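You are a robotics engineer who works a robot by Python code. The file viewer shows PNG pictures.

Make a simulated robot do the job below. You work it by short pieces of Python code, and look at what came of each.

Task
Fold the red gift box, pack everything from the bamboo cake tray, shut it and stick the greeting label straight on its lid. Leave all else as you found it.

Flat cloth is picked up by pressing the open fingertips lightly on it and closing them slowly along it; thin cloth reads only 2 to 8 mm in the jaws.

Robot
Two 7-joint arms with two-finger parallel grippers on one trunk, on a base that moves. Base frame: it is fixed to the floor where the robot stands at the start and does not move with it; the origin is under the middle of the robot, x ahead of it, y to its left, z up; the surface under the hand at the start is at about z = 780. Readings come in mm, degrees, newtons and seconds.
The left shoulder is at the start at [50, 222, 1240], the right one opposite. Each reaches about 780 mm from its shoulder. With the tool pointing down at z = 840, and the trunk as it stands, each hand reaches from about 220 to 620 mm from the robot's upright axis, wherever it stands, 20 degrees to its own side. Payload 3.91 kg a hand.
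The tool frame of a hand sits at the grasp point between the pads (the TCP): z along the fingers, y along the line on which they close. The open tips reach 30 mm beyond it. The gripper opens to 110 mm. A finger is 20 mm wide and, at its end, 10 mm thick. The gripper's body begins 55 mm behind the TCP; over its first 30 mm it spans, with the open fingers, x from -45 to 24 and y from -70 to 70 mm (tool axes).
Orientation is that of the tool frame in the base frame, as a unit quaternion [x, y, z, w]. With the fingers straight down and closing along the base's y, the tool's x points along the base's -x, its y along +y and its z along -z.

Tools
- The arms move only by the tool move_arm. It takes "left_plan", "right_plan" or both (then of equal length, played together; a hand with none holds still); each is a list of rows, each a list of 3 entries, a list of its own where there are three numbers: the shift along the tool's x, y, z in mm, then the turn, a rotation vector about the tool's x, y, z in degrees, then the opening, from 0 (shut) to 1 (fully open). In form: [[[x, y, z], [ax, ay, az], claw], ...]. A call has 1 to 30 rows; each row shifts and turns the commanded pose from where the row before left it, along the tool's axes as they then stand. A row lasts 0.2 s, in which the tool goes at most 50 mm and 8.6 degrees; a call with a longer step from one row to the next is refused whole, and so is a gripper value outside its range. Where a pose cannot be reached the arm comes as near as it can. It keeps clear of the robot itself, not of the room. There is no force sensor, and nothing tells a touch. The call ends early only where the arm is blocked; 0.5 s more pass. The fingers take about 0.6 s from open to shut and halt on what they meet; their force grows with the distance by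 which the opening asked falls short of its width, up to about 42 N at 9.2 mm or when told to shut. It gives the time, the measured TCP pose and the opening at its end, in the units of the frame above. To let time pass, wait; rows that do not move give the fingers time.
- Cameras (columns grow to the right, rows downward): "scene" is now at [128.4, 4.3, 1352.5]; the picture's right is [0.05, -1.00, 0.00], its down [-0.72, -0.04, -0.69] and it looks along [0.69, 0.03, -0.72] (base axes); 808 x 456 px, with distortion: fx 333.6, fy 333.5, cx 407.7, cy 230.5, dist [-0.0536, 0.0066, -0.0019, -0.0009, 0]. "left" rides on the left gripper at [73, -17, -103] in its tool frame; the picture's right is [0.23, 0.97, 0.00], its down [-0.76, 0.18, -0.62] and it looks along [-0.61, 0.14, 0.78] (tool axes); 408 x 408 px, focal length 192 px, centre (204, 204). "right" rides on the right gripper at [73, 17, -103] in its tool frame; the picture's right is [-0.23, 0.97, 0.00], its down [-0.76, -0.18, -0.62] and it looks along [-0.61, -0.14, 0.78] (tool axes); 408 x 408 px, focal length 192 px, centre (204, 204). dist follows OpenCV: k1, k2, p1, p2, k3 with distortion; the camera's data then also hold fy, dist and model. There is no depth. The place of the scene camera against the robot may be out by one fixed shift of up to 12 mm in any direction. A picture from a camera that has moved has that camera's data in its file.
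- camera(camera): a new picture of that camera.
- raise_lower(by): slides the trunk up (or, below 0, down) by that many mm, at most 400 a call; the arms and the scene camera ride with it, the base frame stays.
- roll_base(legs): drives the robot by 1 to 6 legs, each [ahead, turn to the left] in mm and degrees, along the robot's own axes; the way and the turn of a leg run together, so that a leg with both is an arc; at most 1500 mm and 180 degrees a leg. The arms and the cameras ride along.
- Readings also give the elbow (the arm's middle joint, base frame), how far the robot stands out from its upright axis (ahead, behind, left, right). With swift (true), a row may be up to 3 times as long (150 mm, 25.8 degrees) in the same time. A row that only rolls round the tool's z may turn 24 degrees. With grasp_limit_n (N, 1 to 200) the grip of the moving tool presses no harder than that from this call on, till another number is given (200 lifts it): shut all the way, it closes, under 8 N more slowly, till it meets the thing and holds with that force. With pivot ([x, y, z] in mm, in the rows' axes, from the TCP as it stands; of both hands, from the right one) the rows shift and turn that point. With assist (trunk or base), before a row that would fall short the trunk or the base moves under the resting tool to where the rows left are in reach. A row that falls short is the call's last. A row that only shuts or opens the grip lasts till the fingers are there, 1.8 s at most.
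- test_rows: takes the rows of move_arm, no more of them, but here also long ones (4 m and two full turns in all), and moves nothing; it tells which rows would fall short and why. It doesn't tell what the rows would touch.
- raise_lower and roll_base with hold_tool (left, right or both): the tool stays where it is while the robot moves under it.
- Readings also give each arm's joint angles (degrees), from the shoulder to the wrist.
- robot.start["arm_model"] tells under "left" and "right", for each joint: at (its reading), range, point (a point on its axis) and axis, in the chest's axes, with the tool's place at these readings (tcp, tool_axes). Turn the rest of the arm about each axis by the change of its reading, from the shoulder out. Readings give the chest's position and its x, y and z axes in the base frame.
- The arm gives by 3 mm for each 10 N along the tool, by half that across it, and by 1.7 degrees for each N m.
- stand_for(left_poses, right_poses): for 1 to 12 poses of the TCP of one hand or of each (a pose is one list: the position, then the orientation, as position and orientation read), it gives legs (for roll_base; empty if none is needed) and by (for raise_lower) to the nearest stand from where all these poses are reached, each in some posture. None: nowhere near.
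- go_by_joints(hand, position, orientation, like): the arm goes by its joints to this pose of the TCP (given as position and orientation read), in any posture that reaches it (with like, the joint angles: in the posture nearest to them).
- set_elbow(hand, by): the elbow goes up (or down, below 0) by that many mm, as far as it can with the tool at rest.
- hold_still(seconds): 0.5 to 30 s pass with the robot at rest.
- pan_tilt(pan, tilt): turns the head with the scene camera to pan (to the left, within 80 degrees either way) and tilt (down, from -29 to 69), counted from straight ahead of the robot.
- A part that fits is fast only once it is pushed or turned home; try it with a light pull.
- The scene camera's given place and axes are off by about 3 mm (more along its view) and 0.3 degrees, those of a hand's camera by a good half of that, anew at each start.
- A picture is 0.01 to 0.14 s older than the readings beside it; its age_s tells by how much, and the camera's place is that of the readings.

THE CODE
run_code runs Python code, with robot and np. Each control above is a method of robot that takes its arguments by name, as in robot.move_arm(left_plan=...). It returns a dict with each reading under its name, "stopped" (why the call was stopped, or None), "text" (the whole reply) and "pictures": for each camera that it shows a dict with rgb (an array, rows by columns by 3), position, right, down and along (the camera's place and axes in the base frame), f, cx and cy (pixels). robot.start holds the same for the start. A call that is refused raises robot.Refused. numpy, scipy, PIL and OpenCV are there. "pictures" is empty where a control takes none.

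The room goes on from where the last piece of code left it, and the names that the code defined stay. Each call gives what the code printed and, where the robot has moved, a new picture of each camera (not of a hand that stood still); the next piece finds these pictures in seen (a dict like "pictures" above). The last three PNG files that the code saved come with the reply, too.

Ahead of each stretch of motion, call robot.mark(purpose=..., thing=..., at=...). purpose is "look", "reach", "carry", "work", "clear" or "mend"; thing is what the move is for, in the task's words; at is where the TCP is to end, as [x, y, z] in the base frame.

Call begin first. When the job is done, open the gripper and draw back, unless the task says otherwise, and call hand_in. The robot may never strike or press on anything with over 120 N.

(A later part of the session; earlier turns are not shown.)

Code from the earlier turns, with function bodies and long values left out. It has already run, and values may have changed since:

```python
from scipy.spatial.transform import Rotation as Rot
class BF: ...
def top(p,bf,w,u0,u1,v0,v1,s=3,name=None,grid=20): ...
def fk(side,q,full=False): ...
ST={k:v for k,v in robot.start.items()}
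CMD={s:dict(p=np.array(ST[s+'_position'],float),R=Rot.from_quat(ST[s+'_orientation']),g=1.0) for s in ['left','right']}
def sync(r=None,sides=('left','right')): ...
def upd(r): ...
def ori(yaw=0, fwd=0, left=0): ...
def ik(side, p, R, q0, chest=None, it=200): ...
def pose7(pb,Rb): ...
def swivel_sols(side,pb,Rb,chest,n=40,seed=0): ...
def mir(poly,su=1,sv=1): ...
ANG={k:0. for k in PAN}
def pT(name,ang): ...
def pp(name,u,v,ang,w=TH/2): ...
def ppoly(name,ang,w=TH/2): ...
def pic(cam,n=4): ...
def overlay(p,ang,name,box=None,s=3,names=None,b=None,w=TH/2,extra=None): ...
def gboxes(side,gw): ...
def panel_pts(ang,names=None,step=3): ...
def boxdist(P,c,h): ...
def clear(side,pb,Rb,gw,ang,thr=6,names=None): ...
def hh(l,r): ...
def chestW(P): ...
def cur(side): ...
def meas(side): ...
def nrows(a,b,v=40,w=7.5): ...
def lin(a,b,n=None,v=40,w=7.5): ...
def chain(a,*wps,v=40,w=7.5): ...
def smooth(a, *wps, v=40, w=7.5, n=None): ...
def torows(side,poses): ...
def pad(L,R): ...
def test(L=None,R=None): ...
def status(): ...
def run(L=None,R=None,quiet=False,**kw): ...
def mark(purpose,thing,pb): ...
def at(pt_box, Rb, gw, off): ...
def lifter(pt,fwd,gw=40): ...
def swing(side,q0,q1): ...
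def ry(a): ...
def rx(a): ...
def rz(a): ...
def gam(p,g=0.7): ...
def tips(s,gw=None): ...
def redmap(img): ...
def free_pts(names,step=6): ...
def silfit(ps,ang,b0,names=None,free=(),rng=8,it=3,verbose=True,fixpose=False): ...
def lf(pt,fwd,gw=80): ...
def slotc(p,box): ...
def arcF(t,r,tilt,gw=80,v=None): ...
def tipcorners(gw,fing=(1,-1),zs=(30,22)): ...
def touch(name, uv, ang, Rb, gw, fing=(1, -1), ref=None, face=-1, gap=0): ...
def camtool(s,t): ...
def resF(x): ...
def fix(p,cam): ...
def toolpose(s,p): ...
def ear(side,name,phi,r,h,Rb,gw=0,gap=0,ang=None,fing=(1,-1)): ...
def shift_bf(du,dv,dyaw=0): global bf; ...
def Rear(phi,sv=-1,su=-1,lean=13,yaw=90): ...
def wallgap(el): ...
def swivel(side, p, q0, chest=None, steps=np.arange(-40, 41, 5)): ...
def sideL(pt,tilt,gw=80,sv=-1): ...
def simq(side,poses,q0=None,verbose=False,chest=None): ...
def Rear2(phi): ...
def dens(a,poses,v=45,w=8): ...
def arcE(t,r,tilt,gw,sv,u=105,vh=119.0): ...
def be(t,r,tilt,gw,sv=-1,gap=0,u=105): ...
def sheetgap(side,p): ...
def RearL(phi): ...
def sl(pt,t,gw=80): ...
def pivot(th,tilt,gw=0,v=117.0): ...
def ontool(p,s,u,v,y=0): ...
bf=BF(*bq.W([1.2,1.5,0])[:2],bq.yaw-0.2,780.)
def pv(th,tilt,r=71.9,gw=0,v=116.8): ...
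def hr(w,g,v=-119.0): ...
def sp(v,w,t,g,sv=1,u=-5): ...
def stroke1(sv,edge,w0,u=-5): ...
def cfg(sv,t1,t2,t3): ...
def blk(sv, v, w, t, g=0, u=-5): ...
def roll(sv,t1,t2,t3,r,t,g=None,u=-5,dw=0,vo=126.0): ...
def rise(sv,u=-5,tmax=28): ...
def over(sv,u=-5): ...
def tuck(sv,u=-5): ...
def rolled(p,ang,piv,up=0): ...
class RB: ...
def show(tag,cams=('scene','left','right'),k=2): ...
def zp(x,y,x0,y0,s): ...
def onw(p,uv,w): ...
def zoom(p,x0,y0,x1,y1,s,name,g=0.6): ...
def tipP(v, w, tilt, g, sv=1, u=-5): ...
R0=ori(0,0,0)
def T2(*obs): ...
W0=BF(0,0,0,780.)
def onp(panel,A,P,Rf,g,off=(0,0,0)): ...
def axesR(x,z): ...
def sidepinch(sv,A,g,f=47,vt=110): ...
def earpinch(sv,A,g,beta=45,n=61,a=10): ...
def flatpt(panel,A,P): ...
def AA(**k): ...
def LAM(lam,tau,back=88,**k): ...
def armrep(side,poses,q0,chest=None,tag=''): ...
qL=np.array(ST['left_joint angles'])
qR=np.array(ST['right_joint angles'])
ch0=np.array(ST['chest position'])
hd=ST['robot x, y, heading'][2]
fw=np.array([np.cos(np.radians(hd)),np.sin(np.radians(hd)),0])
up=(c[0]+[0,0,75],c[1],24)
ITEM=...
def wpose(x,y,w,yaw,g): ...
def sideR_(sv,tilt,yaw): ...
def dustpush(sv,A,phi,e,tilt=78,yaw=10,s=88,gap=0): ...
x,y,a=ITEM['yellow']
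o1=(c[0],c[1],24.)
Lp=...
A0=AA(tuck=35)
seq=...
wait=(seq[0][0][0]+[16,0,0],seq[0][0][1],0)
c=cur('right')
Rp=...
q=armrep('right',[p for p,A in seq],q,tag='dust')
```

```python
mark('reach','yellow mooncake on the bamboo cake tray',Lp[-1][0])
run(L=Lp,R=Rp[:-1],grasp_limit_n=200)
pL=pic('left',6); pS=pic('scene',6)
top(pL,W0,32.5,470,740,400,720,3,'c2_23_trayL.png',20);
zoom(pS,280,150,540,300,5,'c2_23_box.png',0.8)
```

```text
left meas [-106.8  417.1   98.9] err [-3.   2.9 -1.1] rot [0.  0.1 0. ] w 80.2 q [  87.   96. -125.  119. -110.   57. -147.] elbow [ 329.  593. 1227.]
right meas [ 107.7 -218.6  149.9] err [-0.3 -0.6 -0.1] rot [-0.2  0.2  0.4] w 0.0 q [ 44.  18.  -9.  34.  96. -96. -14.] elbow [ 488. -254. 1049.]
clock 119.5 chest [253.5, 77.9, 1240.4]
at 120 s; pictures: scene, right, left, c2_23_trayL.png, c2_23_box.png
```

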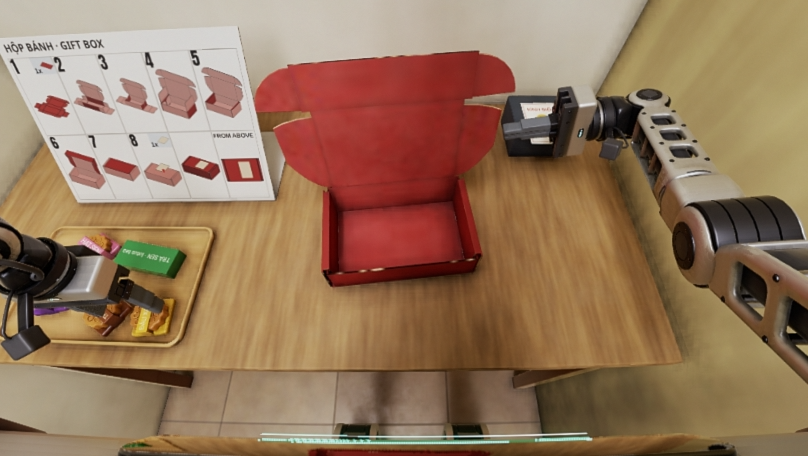

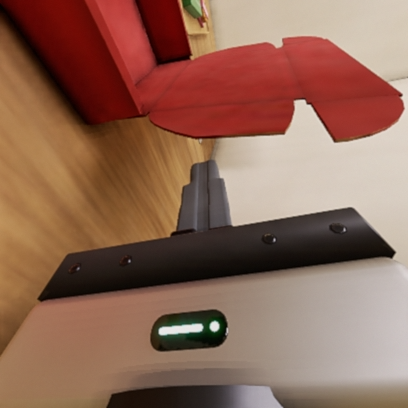

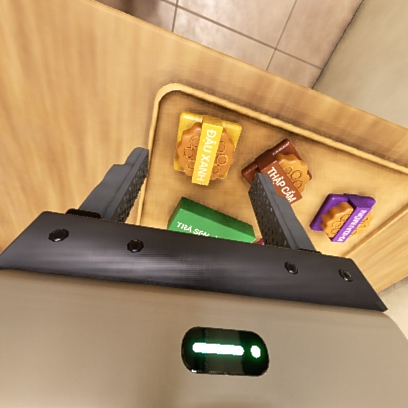

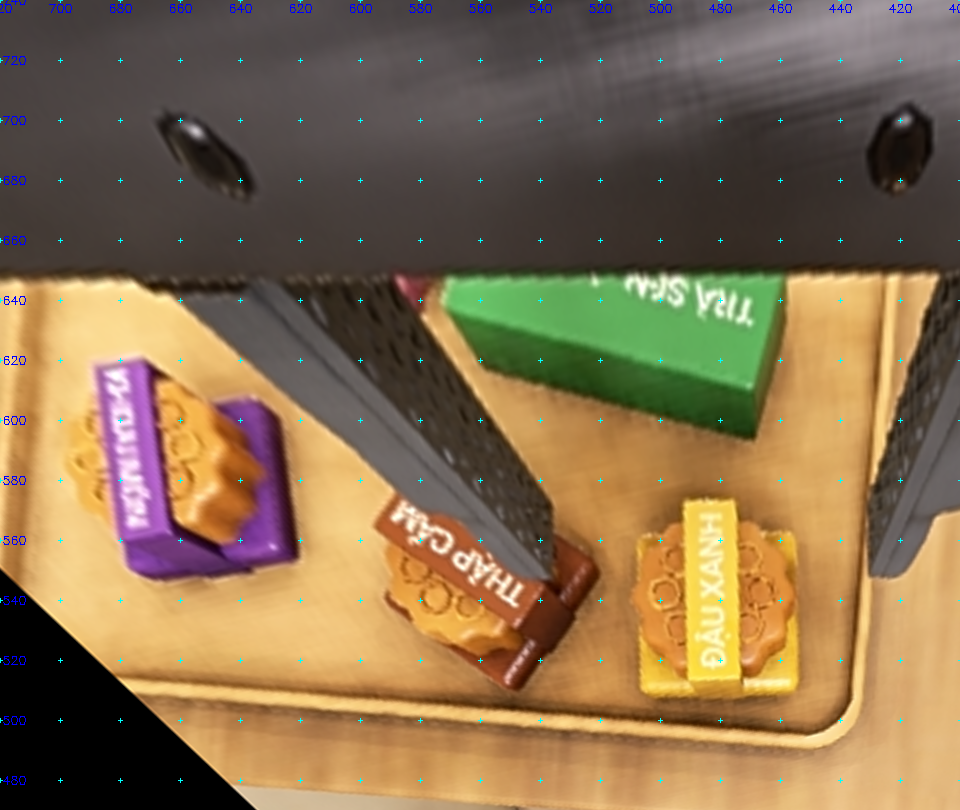

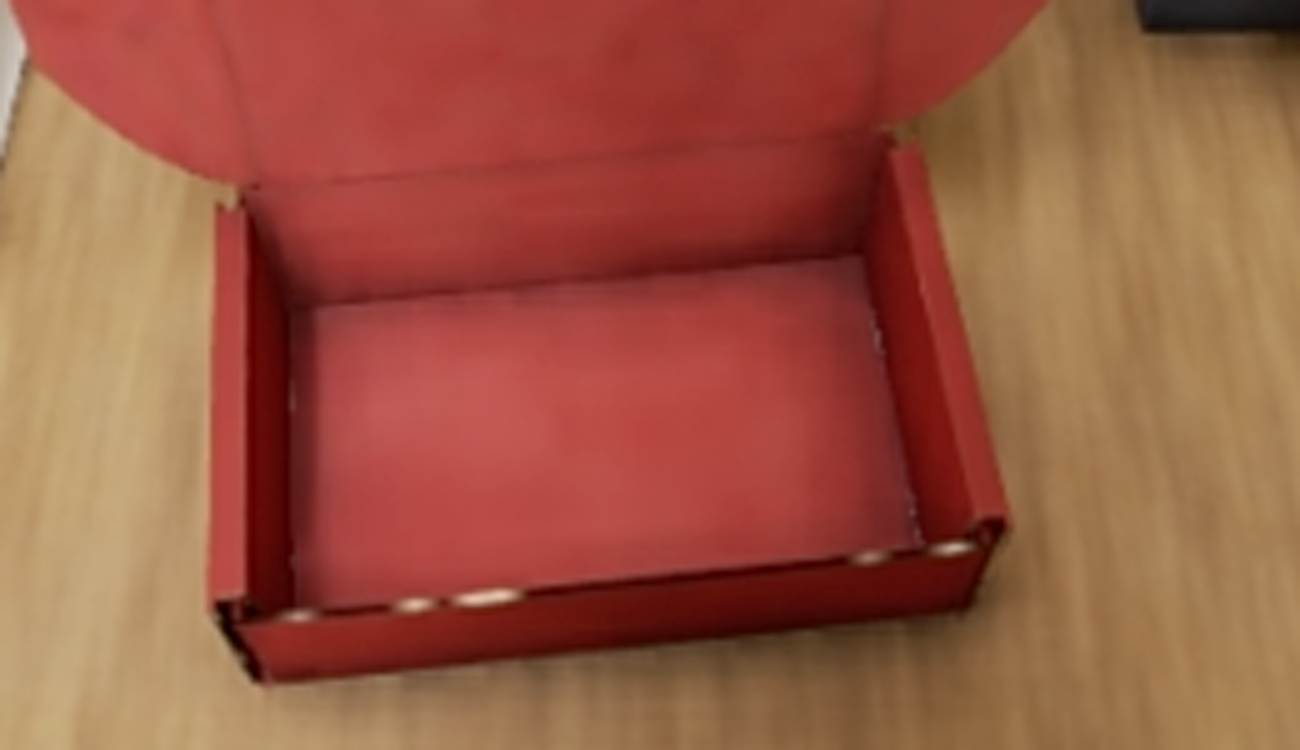

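```python
def possync(side,k=1.0):
    CMD[side]['p']=CMD[side]['p']+k*(np.array(ST[side+'_position'])-CMD[side]['p'])
possync('left')
ITEM={'yellow':(543.5,482.5,0.0),'brown':(552.5,564,53.3),'purple':(589.5,675,9.0),'pink':(672.5,624.5,55.0),'tea':(649,515,75.2)}
x,y,a=ITEM['yellow']; G=wpose(x,y,43,a,74)
Lp=[wpose(x,y,72,a,76),wpose(x,y,50,a,74),G,(G[0],G[1],0)]
mark('reach','yellow mooncake',G[0])
run(L=Lp,grasp_limit_n=8)
pL=pic('left',4); pS=pic('scene',6); pR=pic('right',4)
top(pL,W0,32.5,480,620,420,600,5,'c2_24_trayL.png',20);
ANG.update(lid=0,tuck=0)
b2,a2=silfit([pS],dict(ANG),bf,['front','sideL','sideR','lid','tuck','teL','teR','dustL','dustR'],['back','lid']); print(bf.o,bf.yaw)
```

```text
left meas [-100.5  415.5   42.7] err [ 1.2 -3.6 -0.3] rot [-0.1  0.1 -0.3] w 57.9 q [  80.   86. -129.  110. -112.   45. -142.] elbow [ 374.  586. 1222.]
right meas [ 107.4 -218.6  150.3] err [-0.6 -0.6  0.3] rot [-0.2  0.2  0.4] w 0.0 q [ 44.  18.  -9.  34.  96. -96. -14.] elbow [ 489. -254. 1047.]
clock 121.8 chest [253.5, 77.9, 1240.4]
fit [660.22  67.38   2.03  85.66  -0.92] n [260] mad 0.62
[659.03917481  66.97421998 780.        ] 1.9084293484208663
at 122 s; pictures: scene, left, c2_24_trayL.png
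```

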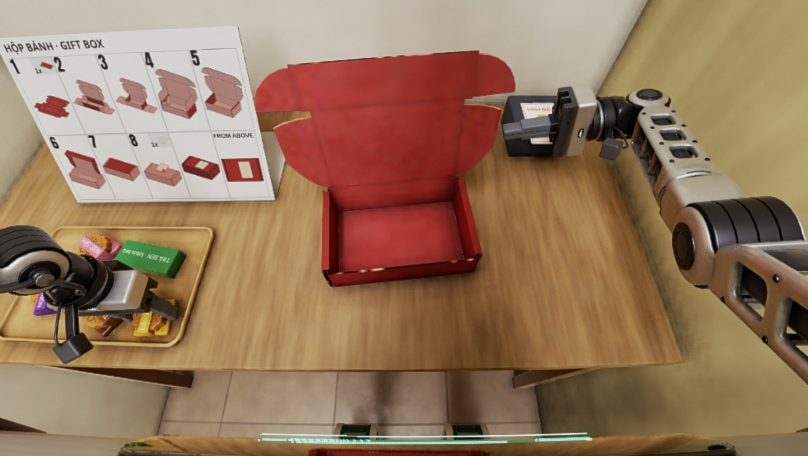

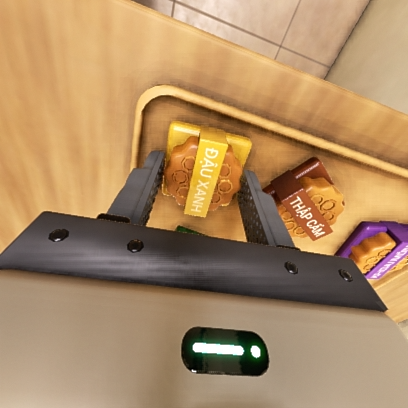

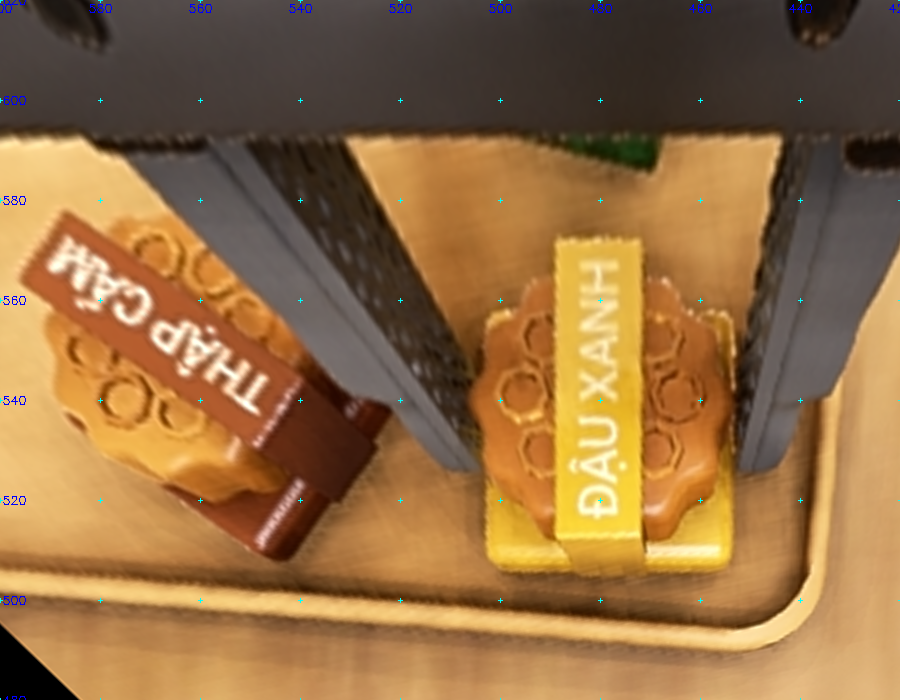

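```python
possync('left',0.5); shift_bf(0.7,0.4,0)
def carry(tu,tv,yaw_end=0,wend=108,v=44,w=8):
    c=cur('left'); p=c[0]; R1=ori(yaw_end,0,0)
    rv=(c[1].inv()*R1).as_rotvec(); Ri=lambda t:c[1]*Rot.from_rotvec(rv*t)
    d=np.array([min(tu,5)-p[0],215-p[1]]); L=np.linalg.norm(d); d/=L
    return smooth(c,(p+[0,0,32],Ri(0.02),0),(np.r_[p[:2]+d*45,112],Ri(0.2),0),(np.array([min(tu,5)-12,200,138.]),Ri(0.8),0),(np.array([min(tu,20),(tv+130)/2,136.]),R1,0),(np.array([tu,tv,wend]),R1,0),v=v,w=w)
Lp=carry(32.5,-65,wend=112)
for p in Lp: print(p[0].round(),clear('left',p[0],p[1],58,ANG,12),hh((p[0],p[1],58),cur('right'))[0])
armrep('left',Lp,ST['left_joint angles'])
mark('carry','yellow mooncake into the red gift box',[32.5,-65,41])
run(L=Lp)
pL=pic('left',4)
top(pL,bf,71,-100,100,-140,20,5,'c2_25_top.png',20);
```

```text
[-100.  415.   83.] [] 562.3
[-83. 381. 110.] [] 526.8
[-66. 347. 121.] [] 489.9
[-47. 309. 129.] [] 449.1
[-30. 268. 134.] [] 406.4
[-14. 227. 137.] [] 363.5
[ -4. 186. 138.] [] 321.8
[  4. 144. 138.] [] 279.6
[ 11. 101. 137.] [] 237.0
[ 16.  59. 137.] [] 194.8
[ 22.  17. 135.] [] 153.4
[ 28. -24. 126.] [] 111.1
[ 33. -65. 112.] [('lid', 'body', 9.8), ('lid', 'body2', 11.9), ('dustR', 'body', 9.8), ('dustR', 'body2', 11.9)] 68.7
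 left err 0.0 gap 151 qmin [  80    2 -126   71 -110   54 -145] qmax [  90   93 -107  121  -94   70  -98] end [  80    2 -107   71  -94   70 -102] el [ 612.  262. 1181.]
left meas [ 34.5 -67.1 110.1] err [ 2.  -2.1 -1.9] rot [-0.2  0.5 -0.1] w 57.8 q [  77.    2. -104.   70.  -97.   72. -103.] elbow [ 610.  262. 1166.]
right meas [ 106.7 -218.8  150.2] err [-0.6 -0.4  0.2] rot [-0.3  0.2  0.4] w 0.0 q [ 44.  18.  -9.  33.  96. -96. -14.] elbow [ 489. -253. 1051.]
clock 125.0 chest [253.9, 77.6, 1243.2]
at 125 s; pictures: scene, left, c2_25_top.png
```

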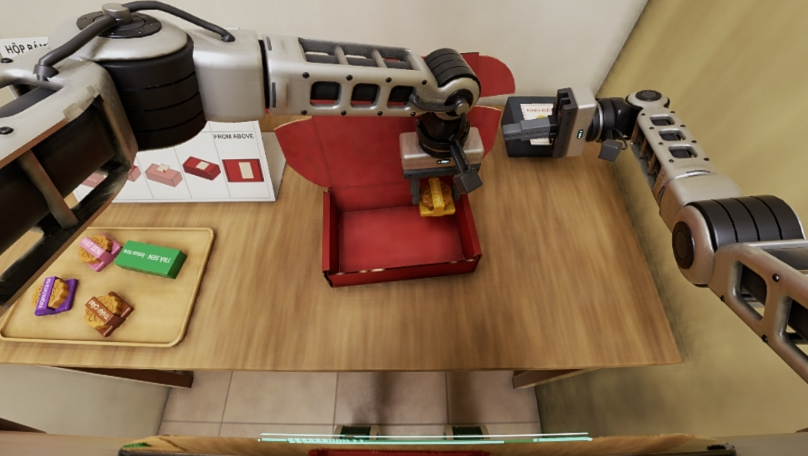

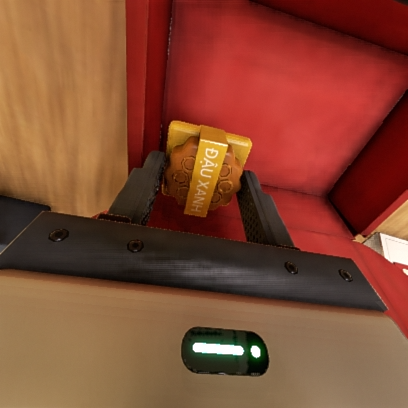

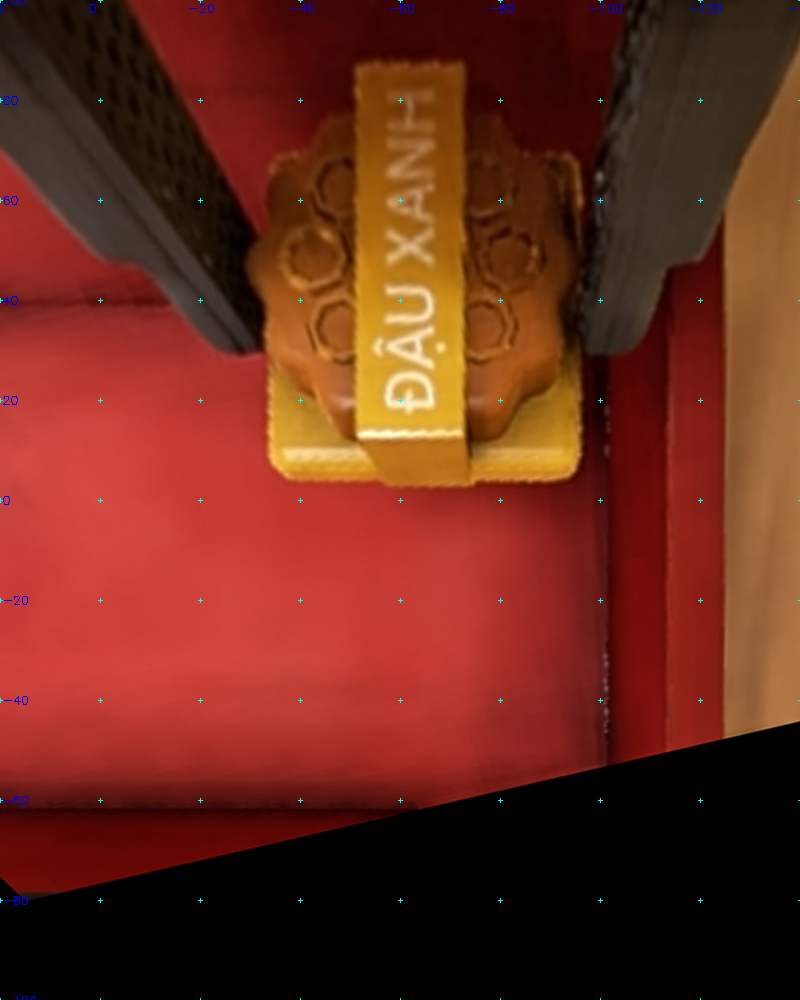

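```python
possync('left',0.9)
def place(tu,tv,w,gw,dv=0):
    R1=cur('left')[1] if False else R0
    c=cur('left'); n=max(2,int(np.ceil((c[0][2]-w)/34)))
    P=[(np.array([tu,tv,c[0][2]+(w+6-c[0][2])*k/n]),R1,0) for k in range(1,n+1)]+[(np.array([tu,tv,w]),R1,0)]
    return P
def leave(tu,tv,w,gw,nxt,g2=74,wpre=84,dv=0):
    o=(np.array([tu,tv+dv,w]),R0,gw+4.5); x,y,a=ITEM[nxt]; G=wpose(x,y,wpre,a,g2)
    rv=(R0.inv()*G[1]).as_rotvec(); Ri=lambda t:R0*Rot.from_rotvec(rv*t)
    d=np.array([-15-G[0][0],200-G[0][1]]); d/=np.linalg.norm(d)
    return [o,o]+smooth(o,(o[0]+[0,0,62],R0,gw+4.5),(np.array([min(tu,15),tv+45,124.]),R0,gw+8),(np.array([min(tu,0)-15,200,128.]),Ri(0.2),g2),(np.r_[G[0][:2]+d*45,112],Ri(0.9),g2),G,v=44,w=8)
P=place(32,-64.7,41.2,58)
mark('carry','yellow mooncake into the red gift box',P[-1][0])
run(L=P)
Lp=leave(32,-64.7,41.2,58,'brown',dv=0.8)
for p in Lp: print(p[0].round(),clear('left',*p,ANG,6))
mark('reach','brown mooncake',Lp[-1][0])
run(L=Lp)
pL=pic('left',4); pS=pic('scene',4)
top(pL,W0,32.5,470,740,440,740,3,'c2_26_trayL.png',20); zoom(pS,280,150,540,300,5,'c2_26_box.png',0.8)
```

```text
left meas [ 30.3 -63.6  42.1] err [-1.7  1.1  0.9] rot [-0.2  0.2 -0.2] w 57.8 q [  70.   -1. -107.   61. -101.   66. -106.] elbow [ 593.  249. 1132.]
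right meas [ 106.7 -219.   150.2] err [-0.6 -0.6  0.2] rot [-0.2  0.2  0.4] w 0.0 q [ 44.  18.  -9.  33.  96. -96. -14.] elbow [ 489. -253. 1051.]
clock 126.3 chest [253.9, 77.5, 1243.2]
[ 32. -64.  41.] [('lid', 'body', 5.4), ('beR', 'F-1', 5.1), ('spineR', 'F-1', 3.0), ('innerR', 'F-1', 3.0), ('dustR', 'body', 5.4)]
[ 32. -64.  41.] [('lid', 'body', 5.4), ('beR', 'F-1', 5.1), ('spineR', 'F-1', 3.0), ('innerR', 'F-1', 3.0), ('dustR', 'body', 5.4)]
[ 32. -64.  90.] []
[ 25. -48. 117.] []
[ 12.  -4. 125.] []
[  5.  38. 126.] []
[ -0.  81. 127.] []
[ -5. 125. 128.] []
[-10. 170. 128.] []
[-17. 213. 128.] []
[-27. 256. 127.] []
[-37. 299. 126.] []
[-49. 343. 124.] []
[-60. 385. 120.] []
[-72. 426. 116.] []
[-82. 464. 110.] []
[-91. 500.  84.] []
left meas [-91.  499.3  86. ] err [-0.4 -0.6  2. ] rot [-0.2  0.4 -0.5] w 73.8 q [  76.   96. -114.  102.  -97.   53. -115.] elbow [ 328.  592. 1238.]
right meas [ 106.6 -219.   150.3] err [-0.7 -0.6  0.3] rot [-0.2  0.2  0.4] w 0.0 q [ 44.  18.  -9.  34.  96. -96. -13.] elbow [ 487. -258. 1047.]
clock 131.1 chest [254.7, 76.7, 1239.5]
at 131 s; pictures: scene, left, c2_26_trayL.png, c2_26_box.png
```

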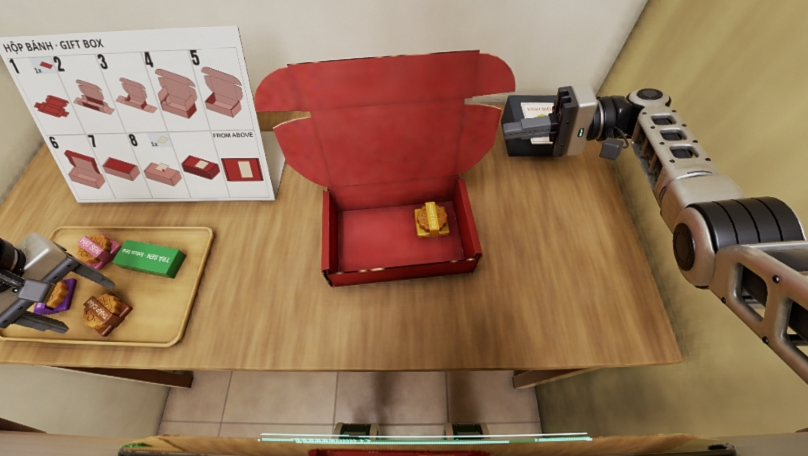

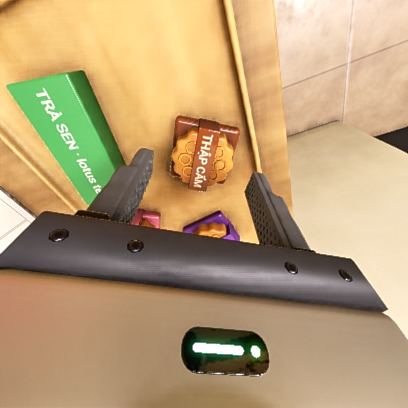

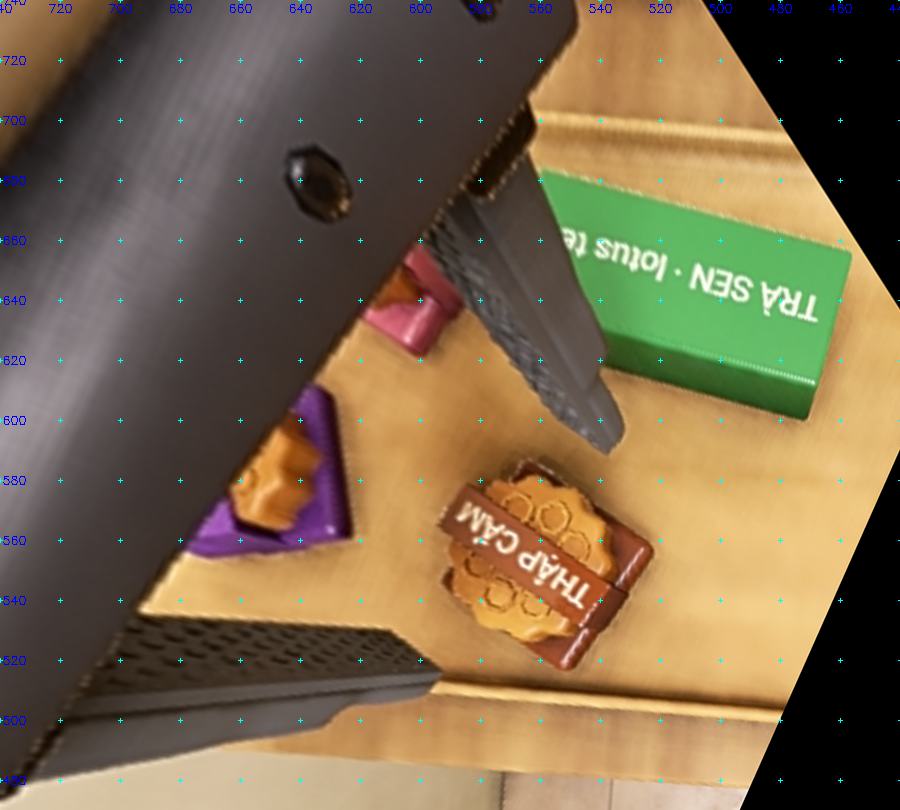

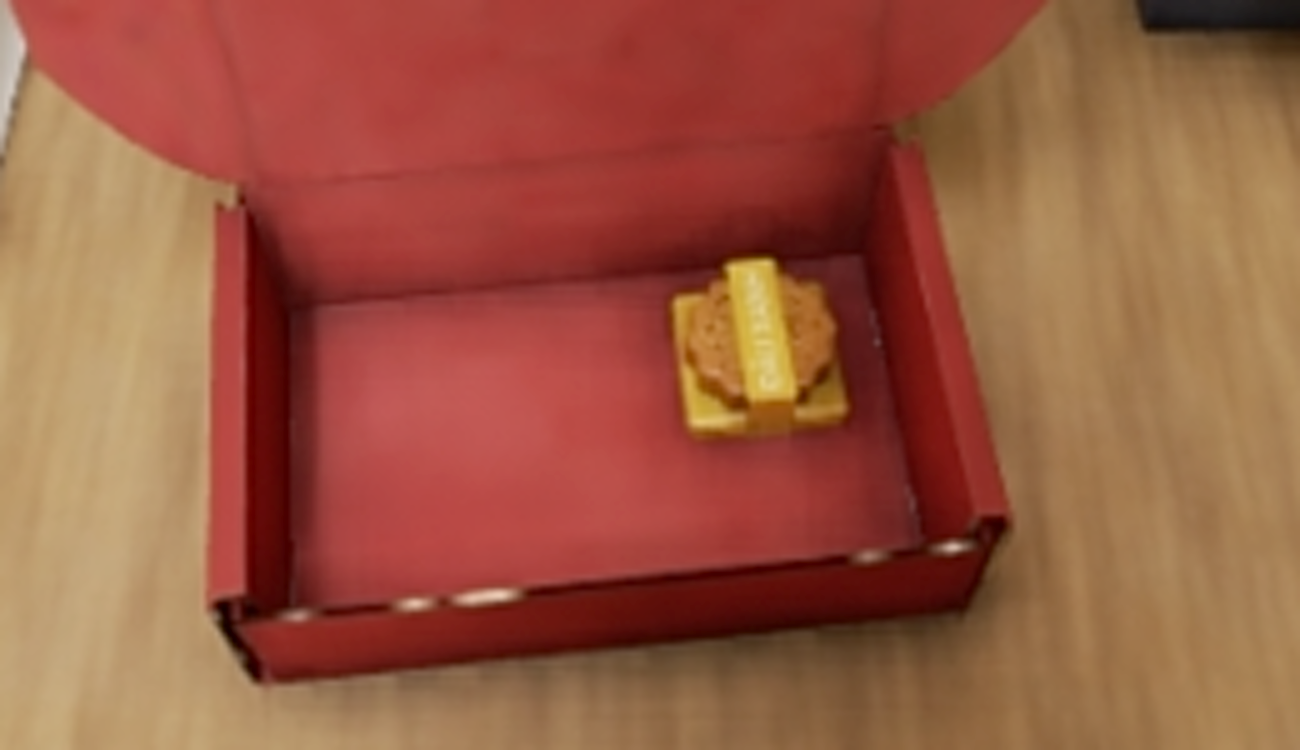

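```python
possync('left',0.3)
ITEM.update(brown=(554,565,54.3),tea=(647.7,514,75.3))
def grab(name,w=43,g=72):
    x,y,a=ITEM[name]; G=wpose(x,y,w,a,g); c=cur('left')
    mark('reach',name+(' mooncake' if name!='tea' else ' box'),G[0])
    run(L=[wpose(x,y,(c[0][2]+w)/2-4,a,g),G,(G[0],G[1],0)],grasp_limit_n=8)
def inhand(p,wtop=32.5):
    m=meas('left'); b=BF(*bf.W(m[0])[:2],0,780.)
    yaw=np.degrees(np.arctan2(*( (bf.R*m[1]).apply([-1,0,0])[1::-1])))
    return BF(*bf.W(m[0])[:2],yaw,780.)
grab('brown')
pL=pic('left',4); top(pL,inhand(pL),32.5,-60,60,-60,60,6,'c2_27_inhand.png',10);
Lp=carry(-36,-65,wend=112)
for p in Lp: print(p[0].round(),clear('left',p[0],p[1],58,ANG,12))
```

```text
left meas [-88.3 501.   45. ] err [0.8 0.2 2. ] rot [-0.2  0.1 -0. ] w 58.1 q [  72.   90. -118.   96.  -96.   44. -113.] elbow [ 360.  590. 1224.]
right meas [ 106.6 -219.   150.3] err [-0.7 -0.6  0.3] rot [-0.2  0.2  0.4] w 0.0 q [ 44.  18.  -9.  34.  96. -96. -13.] elbow [ 487. -258. 1047.]
clock 133.2 chest [254.6, 76.6, 1239.5]
[-89. 499.  82.] []
[-82. 464. 110.] []
[-76. 427. 118.] []
[-71. 389. 125.] []
[-65. 348. 130.] []
[-59. 305. 134.] []
[-54. 263. 137.] []
[-50. 220. 138.] []
[-46. 179. 138.] []
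[-42. 138. 138.] []
[-39.  97. 137.] []
[-36.  56. 137.] []
[-36.  15. 135.] []
[-36. -25. 125.] []
[-36. -65. 112.] []
at 133 s; pictures: scene, left, c2_27_inhand.png
```

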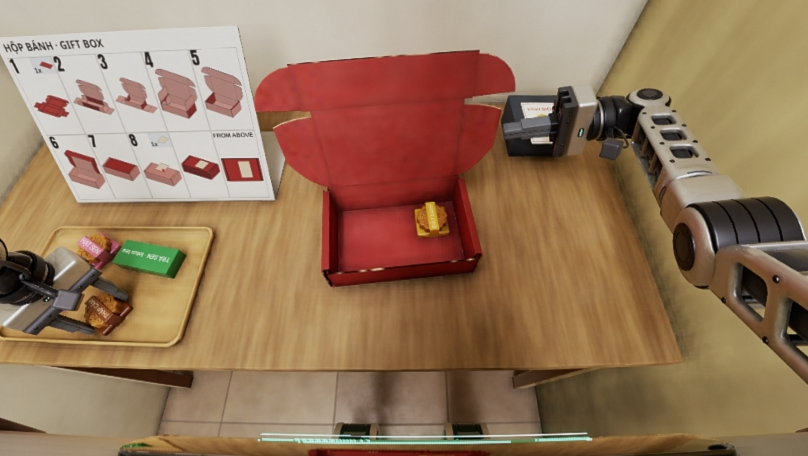

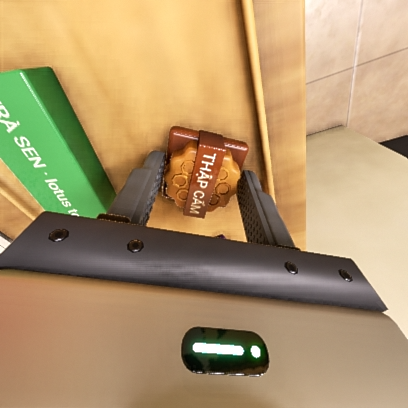

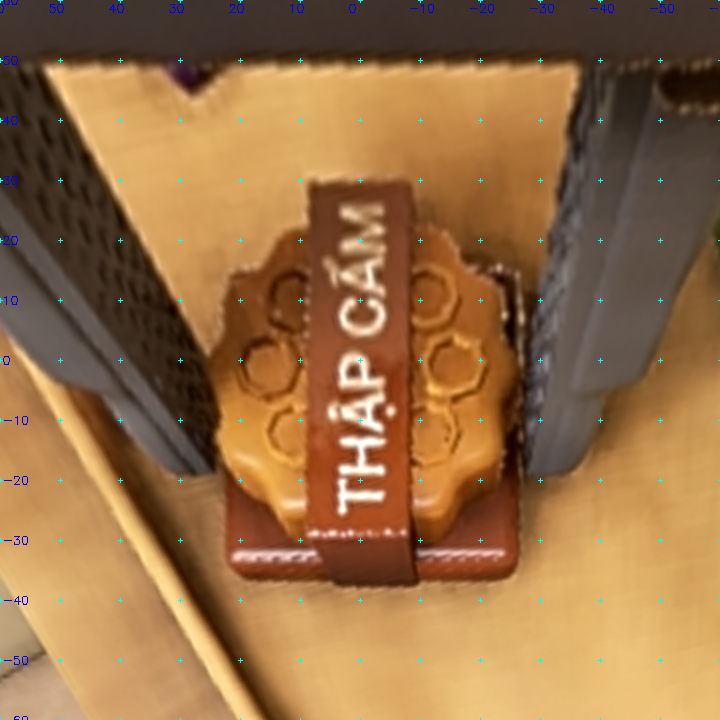

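```python
def deliver(name,tu,tv,gw=58,w=41.2):
    Lp=carry(tu,tv,wend=112)
    Lp+=[(np.array([tu,tv,ww]),R0,0) for ww in (78,48,w)]
    mark('carry',name+(' mooncake' if name!='tea' else ' box')+' into the red gift box',Lp[-1][0])
    run(L=Lp)
deliver('brown',-36.5,-64.7)
pL=pic('left',3); top(pL,bf,32.5,-100,80,-140,20,4,'c2_28_top.png',20)
m=meas('left'); c=cur('left')
assert abs(m[0][2]-c[0][2])<5
Lp=leave(-36.5,-64.7,41.2,58,'purple',dv=0.8)
armrep('left',Lp,ST['left_joint angles']); 
mark('reach','purple mooncake',Lp[-1][0])
run(L=Lp)
pL=pic('left',4); pS=pic('scene',4)
top(pL,W0,32.5,500,740,540,740,4,'c2_28_trayL.png',20); zoom(pS,280,150,540,300,5,'c2_28_box.png',0.8)
```

```text
left meas [-37.8 -62.4  43.5] err [-1.3  2.3  2.3] rot [-0.1  0.3 -0.1] w 58.0 q [  69.    3. -108.   79. -108.   68.  -91.] elbow [ 596.  270. 1125.]
right meas [ 106.7 -218.9  150.3] err [-0.6 -0.5  0.3] rot [-0.2  0.2  0.4] w 0.0 q [ 44.  18.  -9.  34.  96. -96. -14.] elbow [ 488. -253. 1050.]
clock 137.8 chest [253.3, 77.0, 1240.0]
 left err 41.3 gap 183 qmin [  68    3 -116   78 -110   52 -170] qmax [  85   93 -102  123  -90   75  -87] end [  68   90 -106   82  -90   52 -170] el [ 360.  590. 1228.]
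STOPPED clock: 143.1
left_position: [596.4, 615.7, 892.9]
left_orientation: [-0.072, 0.997, 0.0, -0.001]
left_width: 74.4
left_joint angles: [77.6, 92.6, -108.5, 87.8, -88.0, 59.2, -172.6]
left_elbow: [346.3, 592.8, 1231.8]
left hand out of reach, approached as far as the arm can: row 19 (row 19: joint 7 at its end (1 is at the shoulder); short by 27.0 mm and 0.0 degrees)
right_position: [773.7, -147.9, 930.4]
right_orientation: [0.04, 0.777, 0.627, 0.03]
right_width: 0.0
right_joint angles: [43.3, 18.3, -9.0, 35.1, 96.0, -96.3, -12.9]
right_elbow: [486.3, -253.2, 1043.0]
left joints allow a turn about the tool's z of: [0.0, -340.0]
trunk travel left (down, up): [-482.0, 0.0]
robot x, y, heading: [251.2, 77.4, -4.7]
stands out: [579.0, 293.0, 623.0, 411.0]
chest position: [253.6, 76.9, 1237.2]
chest axes: [[0.9968, -0.0803, 0.0], [0.0803, 0.9968, 0.0], [0.0, 0.0, 1.0]]
head pan, tilt: [0.1, 60.1]
left meas [-45.  550.1 112.9] err [  4.9 -59.5  28.9] rot [-0.   0.1 -0.7] w 74.4 q [  78.   93. -108.   88.  -88.   59. -173.] elbow [ 346.  593. 1232.]
right meas [ 106.7 -219.   150.4] err [-0.6 -0.6  0.4] rot [-0.2  0.2  0.4] w 0.0 q [ 43.  18.  -9.  35.  96. -96. -13.] elbow [ 486. -253. 1043.]
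clock 143.1 chest [253.6, 76.9, 1237.2]
Traceback (most recent call last):
  File "code109", line 13, in <module>
    run(L=Lp)
    ~~~^^^^^^
  File "code13", line 63, in run
    print('STOPPED',r['text']); status(); sync(sides=[s for s,P in (('left',L),('right',R)) if P]); raise RuntimeError('stopped')
                                                                                                    ^^^^^^^^^^^^^^^^^^^^^^^^^^^^^
RuntimeError: stopped
at 143 s; pictures: scene, left, c2_28_top.png
```

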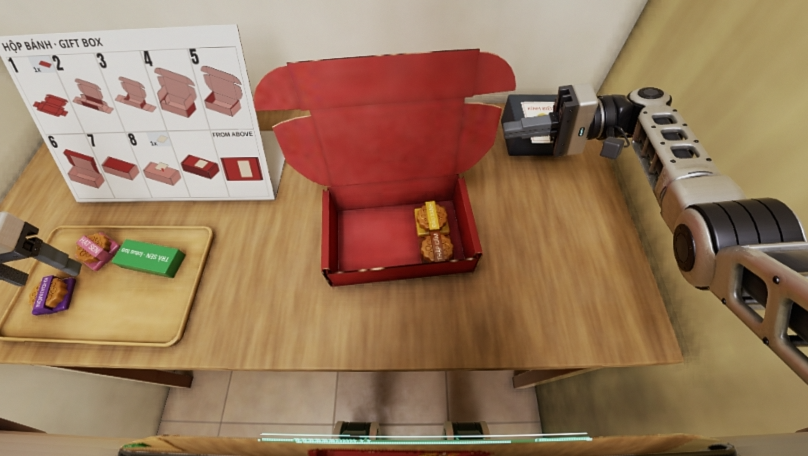

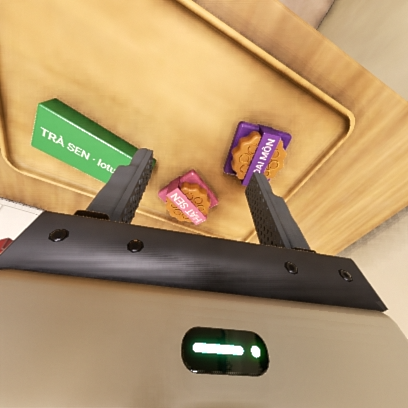

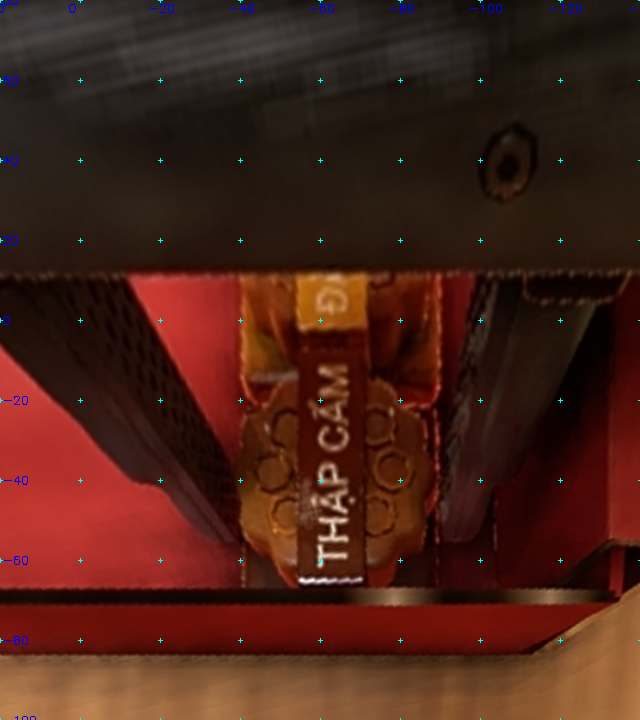

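```python
pL=pic('left',4); top(pL,W0,32.5,530,730,460,740,4,'c2_29_trayL.png',20);
```

```text
at 143 s; pictures: c2_29_trayL.png
```

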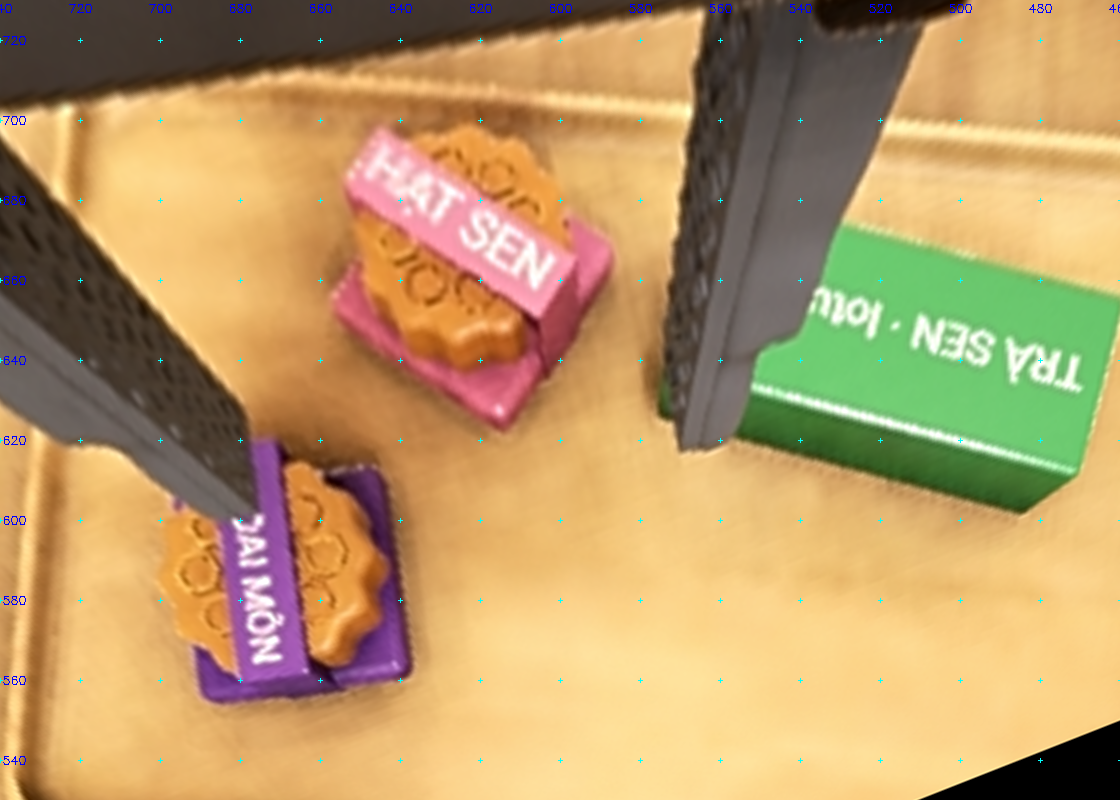

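```python
ITEM.update(pink=(674.5,625,56.0),purple=(590,676,98.0))
x,y,a=ITEM['pink']; G=wpose(x,y,43,a,72)
Lp=smooth(cur('left'),wpose(x-6,y-1,92,a-6,74),wpose(x,y,70,a,74),G,v=30,w=8)+[(G[0],G[1],0)]
armrep('left',Lp,ST['left_joint angles']); t=test(Lp)
assert 'every row' in t
mark('reach','pink mooncake',G[0])
run(L=Lp,grasp_limit_n=8)
pL=pic('left',4); top(pL,inhand(pL),32.5,-60,60,-60,60,6,'c2_30_inhand.png',10);
Lp=carry(31,64.7,wend=112)
for p in Lp: print(p[0].round(),clear('left',p[0],p[1],58,ANG,12),sheetgap('left',p))
```

```text
left err 0.0 gap 157 qmin [  68   70 -110   57  -86   52 -166] qmax [  78   89 -108   84  -72   60 -134] end [  68   70 -110   57  -72   52 -136] el [ 453.  557. 1186.]
test 8 rows: every row is in reach
left meas [ 31.6 554.6  43.2] err [-1.8 -2.2  0.2] rot [ 0.5 -0.   0.3] w 57.7 q [  66.   70. -107.   59.  -75.   52. -134.] elbow [ 448.  559. 1187.]
right meas [ 106.7 -219.   150.3] err [-0.6 -0.6  0.3] rot [-0.2  0.2  0.4] w 0.0 q [ 43.  18.  -9.  35.  96. -96. -13.] elbow [ 486. -253. 1043.]
clock 146.2 chest [253.6, 77.0, 1237.2]
[ 33. 554.  84.] [] 176
[ 30. 516. 111.] [] 166
[ 26. 479. 118.] [] 143
[ 20. 439. 124.] [] 129
[ 14. 397. 129.] [] 130
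[  7. 353. 133.] [] 135
[  1. 309. 135.] [] 140
[ -4. 265. 137.] [] 144
[ -7. 222. 138.] [] 149
[ -5. 180. 138.] [] 155
[  6. 137. 137.] [] 155
[ 20.  98. 136.] [] 152
[ 31.  65. 112.] [('lid', 'body', 11.3), ('dustL', 'body', 11.3)] 153
at 146 s; pictures: scene, left, c2_30_inhand.png
```

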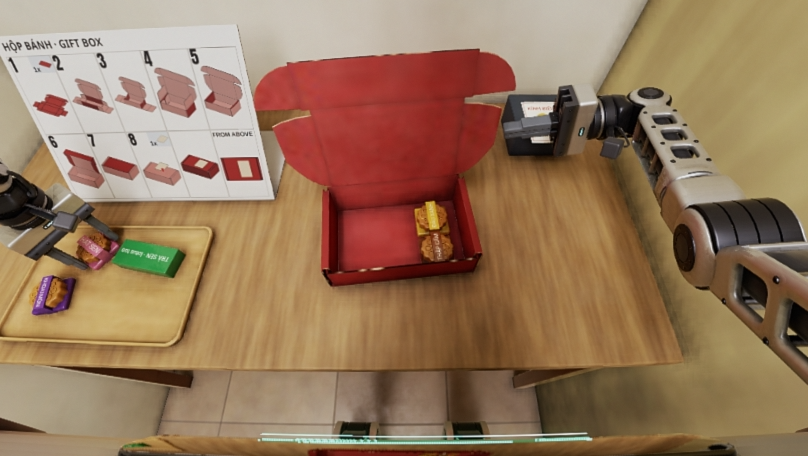

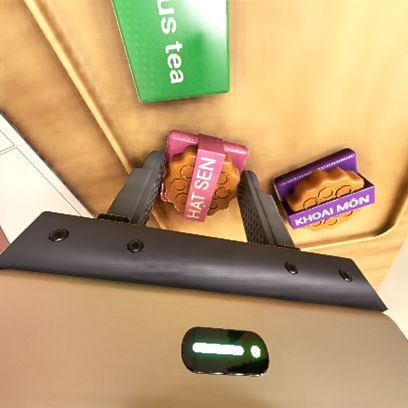

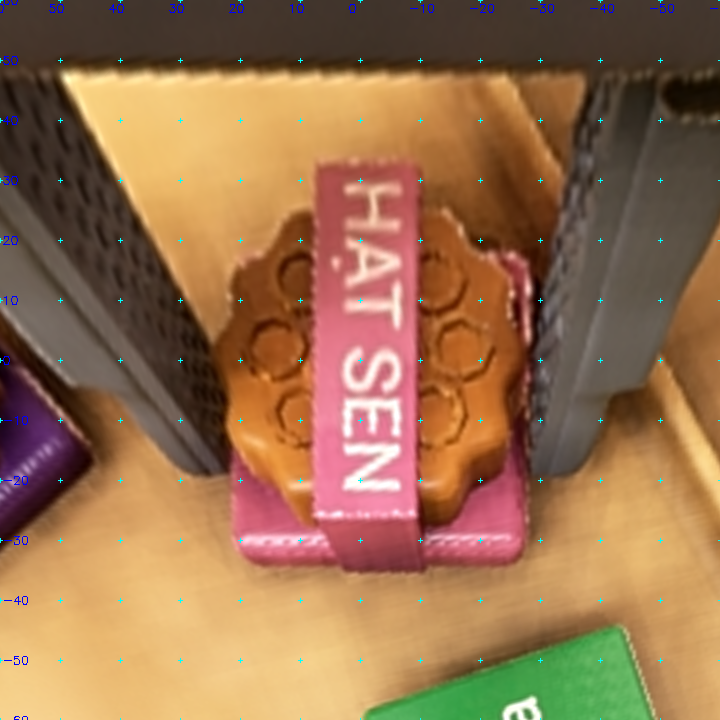

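```python
possync('left',0.5)
Lp=carry(26.5,64.7,wend=112); assert 'every row' in test(Lp)
mark('carry','pink mooncake into the red gift box',[26.5,64.7,41])
run(L=Lp)
pL=pic('left',4); top(pL,bf,71,-100,100,-20,150,5,'c2_31_top.png',20);
```

```text
test 13 rows: every row is in reach
left meas [ 26.1  63.4 112.9] err [-0.4 -1.3  0.9] rot [0.  0.1 0. ] w 57.6 q [  79.   27. -105.   95. -102.   71. -102.] elbow [ 598.  391. 1180.]
right meas [ 106.7 -218.9  150.3] err [-0.6 -0.5  0.3] rot [-0.3  0.2  0.4] w 0.0 q [ 43.  18.  -9.  36.  96. -96. -12.] elbow [ 486. -252. 1039.]
clock 149.4 chest [252.4, 77.5, 1234.9]
at 149 s; pictures: scene, left, c2_31_top.png
```

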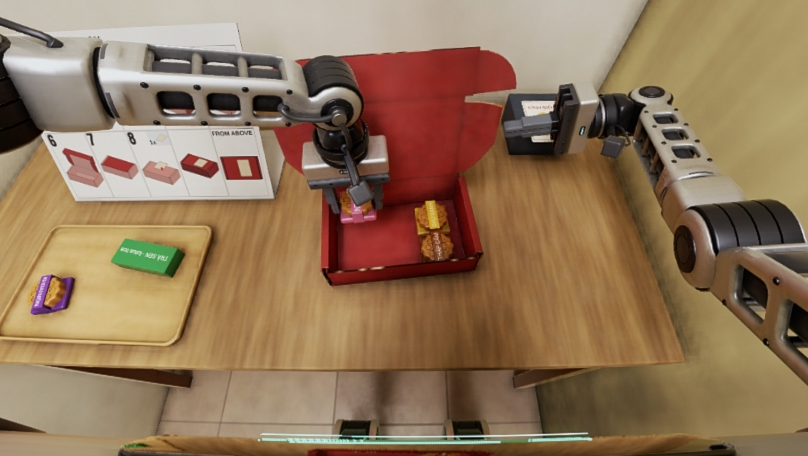

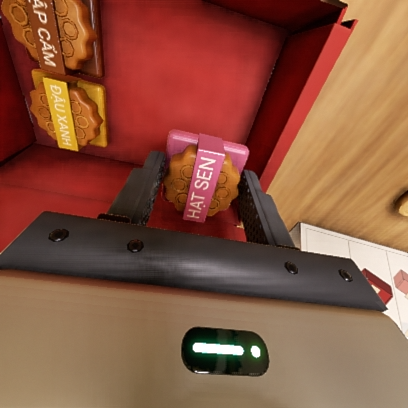

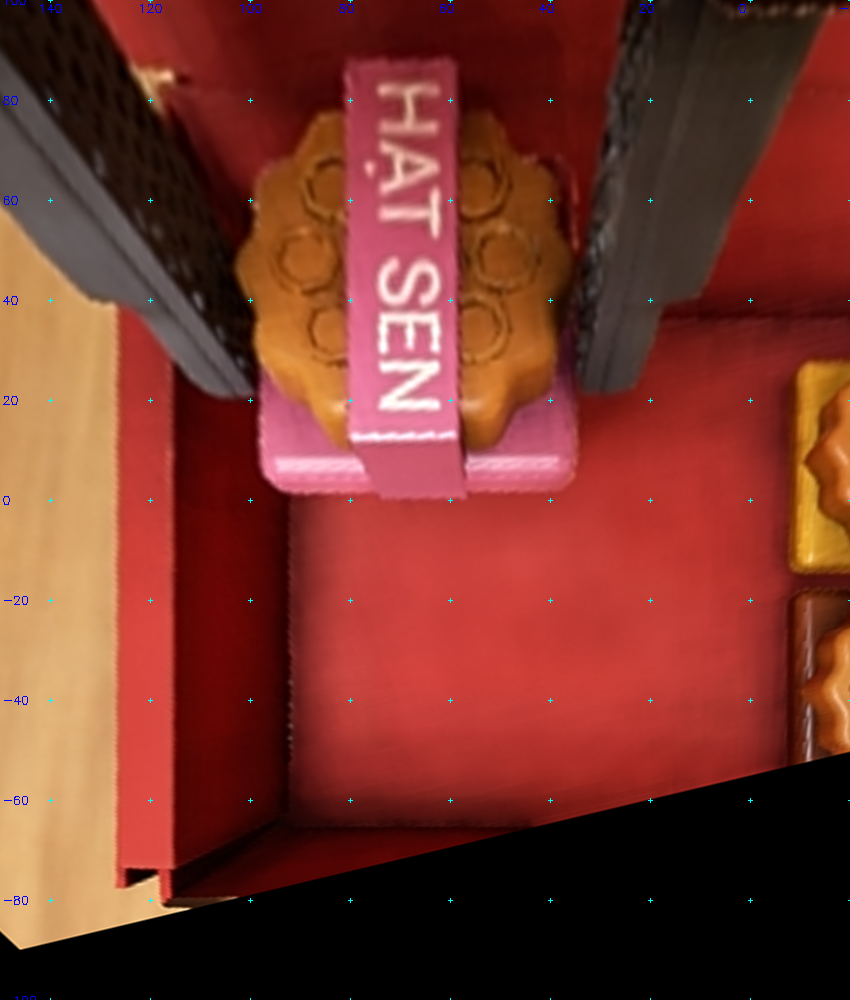

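```python
CMD['left']['p']=CMD['left']['p']+bf.R.apply([0,-2.6,0])
P=place(26.5,65.2,41.2,58)
mark('carry','pink mooncake into the red gift box',P[-1][0])
run(L=P)
m=meas('left'); c=cur('left'); assert abs(m[0][2]-c[0][2])<5
def leaveL(tu,tv,w,gw,nxt,g2=74,wpre=84,dv=-0.8):
    o=(np.array([tu,tv+dv,w]),R0,gw+4.5); x,y,a=ITEM[nxt]; G=wpose(x,y,wpre,a,g2)
    rv=(R0.inv()*G[1]).as_rotvec(); Ri=lambda t:R0*Rot.from_rotvec(rv*t)
    d=np.array([-25-G[0][0],200-G[0][1]]); d/=np.linalg.norm(d)
    return [o,o]+smooth(o,(o[0]+[0,0,62],R0,gw+4.5),(np.array([min(tu,5),tv+40,122.]),Ri(0.04),gw+8),(np.array([min(tu,0)-25,210,126.]),Ri(0.25),g2),(np.r_[G[0][:2]+d*45,112],Ri(0.92),g2),G,v=44,w=8.2)
Lp=leaveL(26.5,65.2,41.2,58,'purple')
for p in Lp: print(p[0].round(),clear('left',*p,ANG,6))
armrep('left',Lp,ST['left_joint angles']); assert 'every row' in test(Lp)
mark('reach','purple mooncake',Lp[-1][0])
run(L=Lp)
pL=pic('left',4); pS=pic('scene',4)
top(pL,W0,32.5,500,740,540,740,4,'c2_32_trayL.png',20); zoom(pS,280,150,540,300,5,'c2_32_box.png',0.8)
```

```text
left meas [25.8 67.5 40.4] err [-0.7  2.3 -0.8] rot [0. 0. 0.] w 57.7 q [  72.   24. -108.   86. -107.   64. -105.] elbow [ 592.  377. 1142.]
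right meas [ 105.6 -218.9  149.3] err [-1.7 -0.6 -0.7] rot [-0.2  0.2  0.4] w 0.0 q [ 43.  18.  -9.  36.  96. -96. -12.] elbow [ 486. -252. 1039.]
clock 150.6 chest [252.1, 77.3, 1235.0]
[26. 64. 41.] [('beL', 'F+1', 4.6), ('spineL', 'F+1', 2.5), ('innerL', 'F+1', 2.5)]
[26. 64. 41.] [('beL', 'F+1', 4.6), ('spineL', 'F+1', 2.5), ('innerL', 'F+1', 2.5)]
[26. 64. 89.] []
[ 19.  77. 114.] []
[  0. 118. 123.] []
[-14. 158. 125.] []
[-24. 199. 126.] []
[-28. 241. 126.] []
[-32. 283. 126.] []
[-35. 326. 125.] []
[-37. 370. 124.] []
[-40. 413. 122.] []
[-41. 456. 120.] []
[-43. 497. 118.] []
[-45. 537. 115.] []
[-47. 575. 109.] []
[-49. 611.  84.] []
 left err 0.1 gap 135 qmin [  72   23 -114   71 -107   54 -105] qmax [  80   93 -105  119  -76   72  -85] end [  76   88 -114   71  -76   54  -99] el [ 371.  588. 1220.]
test 17 rows: every row is in reach
left meas [-51.1 614.7  86.7] err [-1.7  4.2  2.7] rot [ 0.2  0.2 -0.1] w 73.5 q [  68.   88. -106.   70.  -77.   54.  -99.] elbow [ 372.  588. 1221.]
right meas [ 105.8 -218.9  149.1] err [-1.5 -0.6 -0.9] rot [-0.2  0.2  0.4] w 0.0 q [ 43.  18.  -9.  35.  96. -96. -13.] elbow [ 486. -256. 1043.]
clock 154.9 chest [253.3, 78.0, 1237.4]
at 155 s; pictures: scene, left, c2_32_trayL.png, c2_32_box.png
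```

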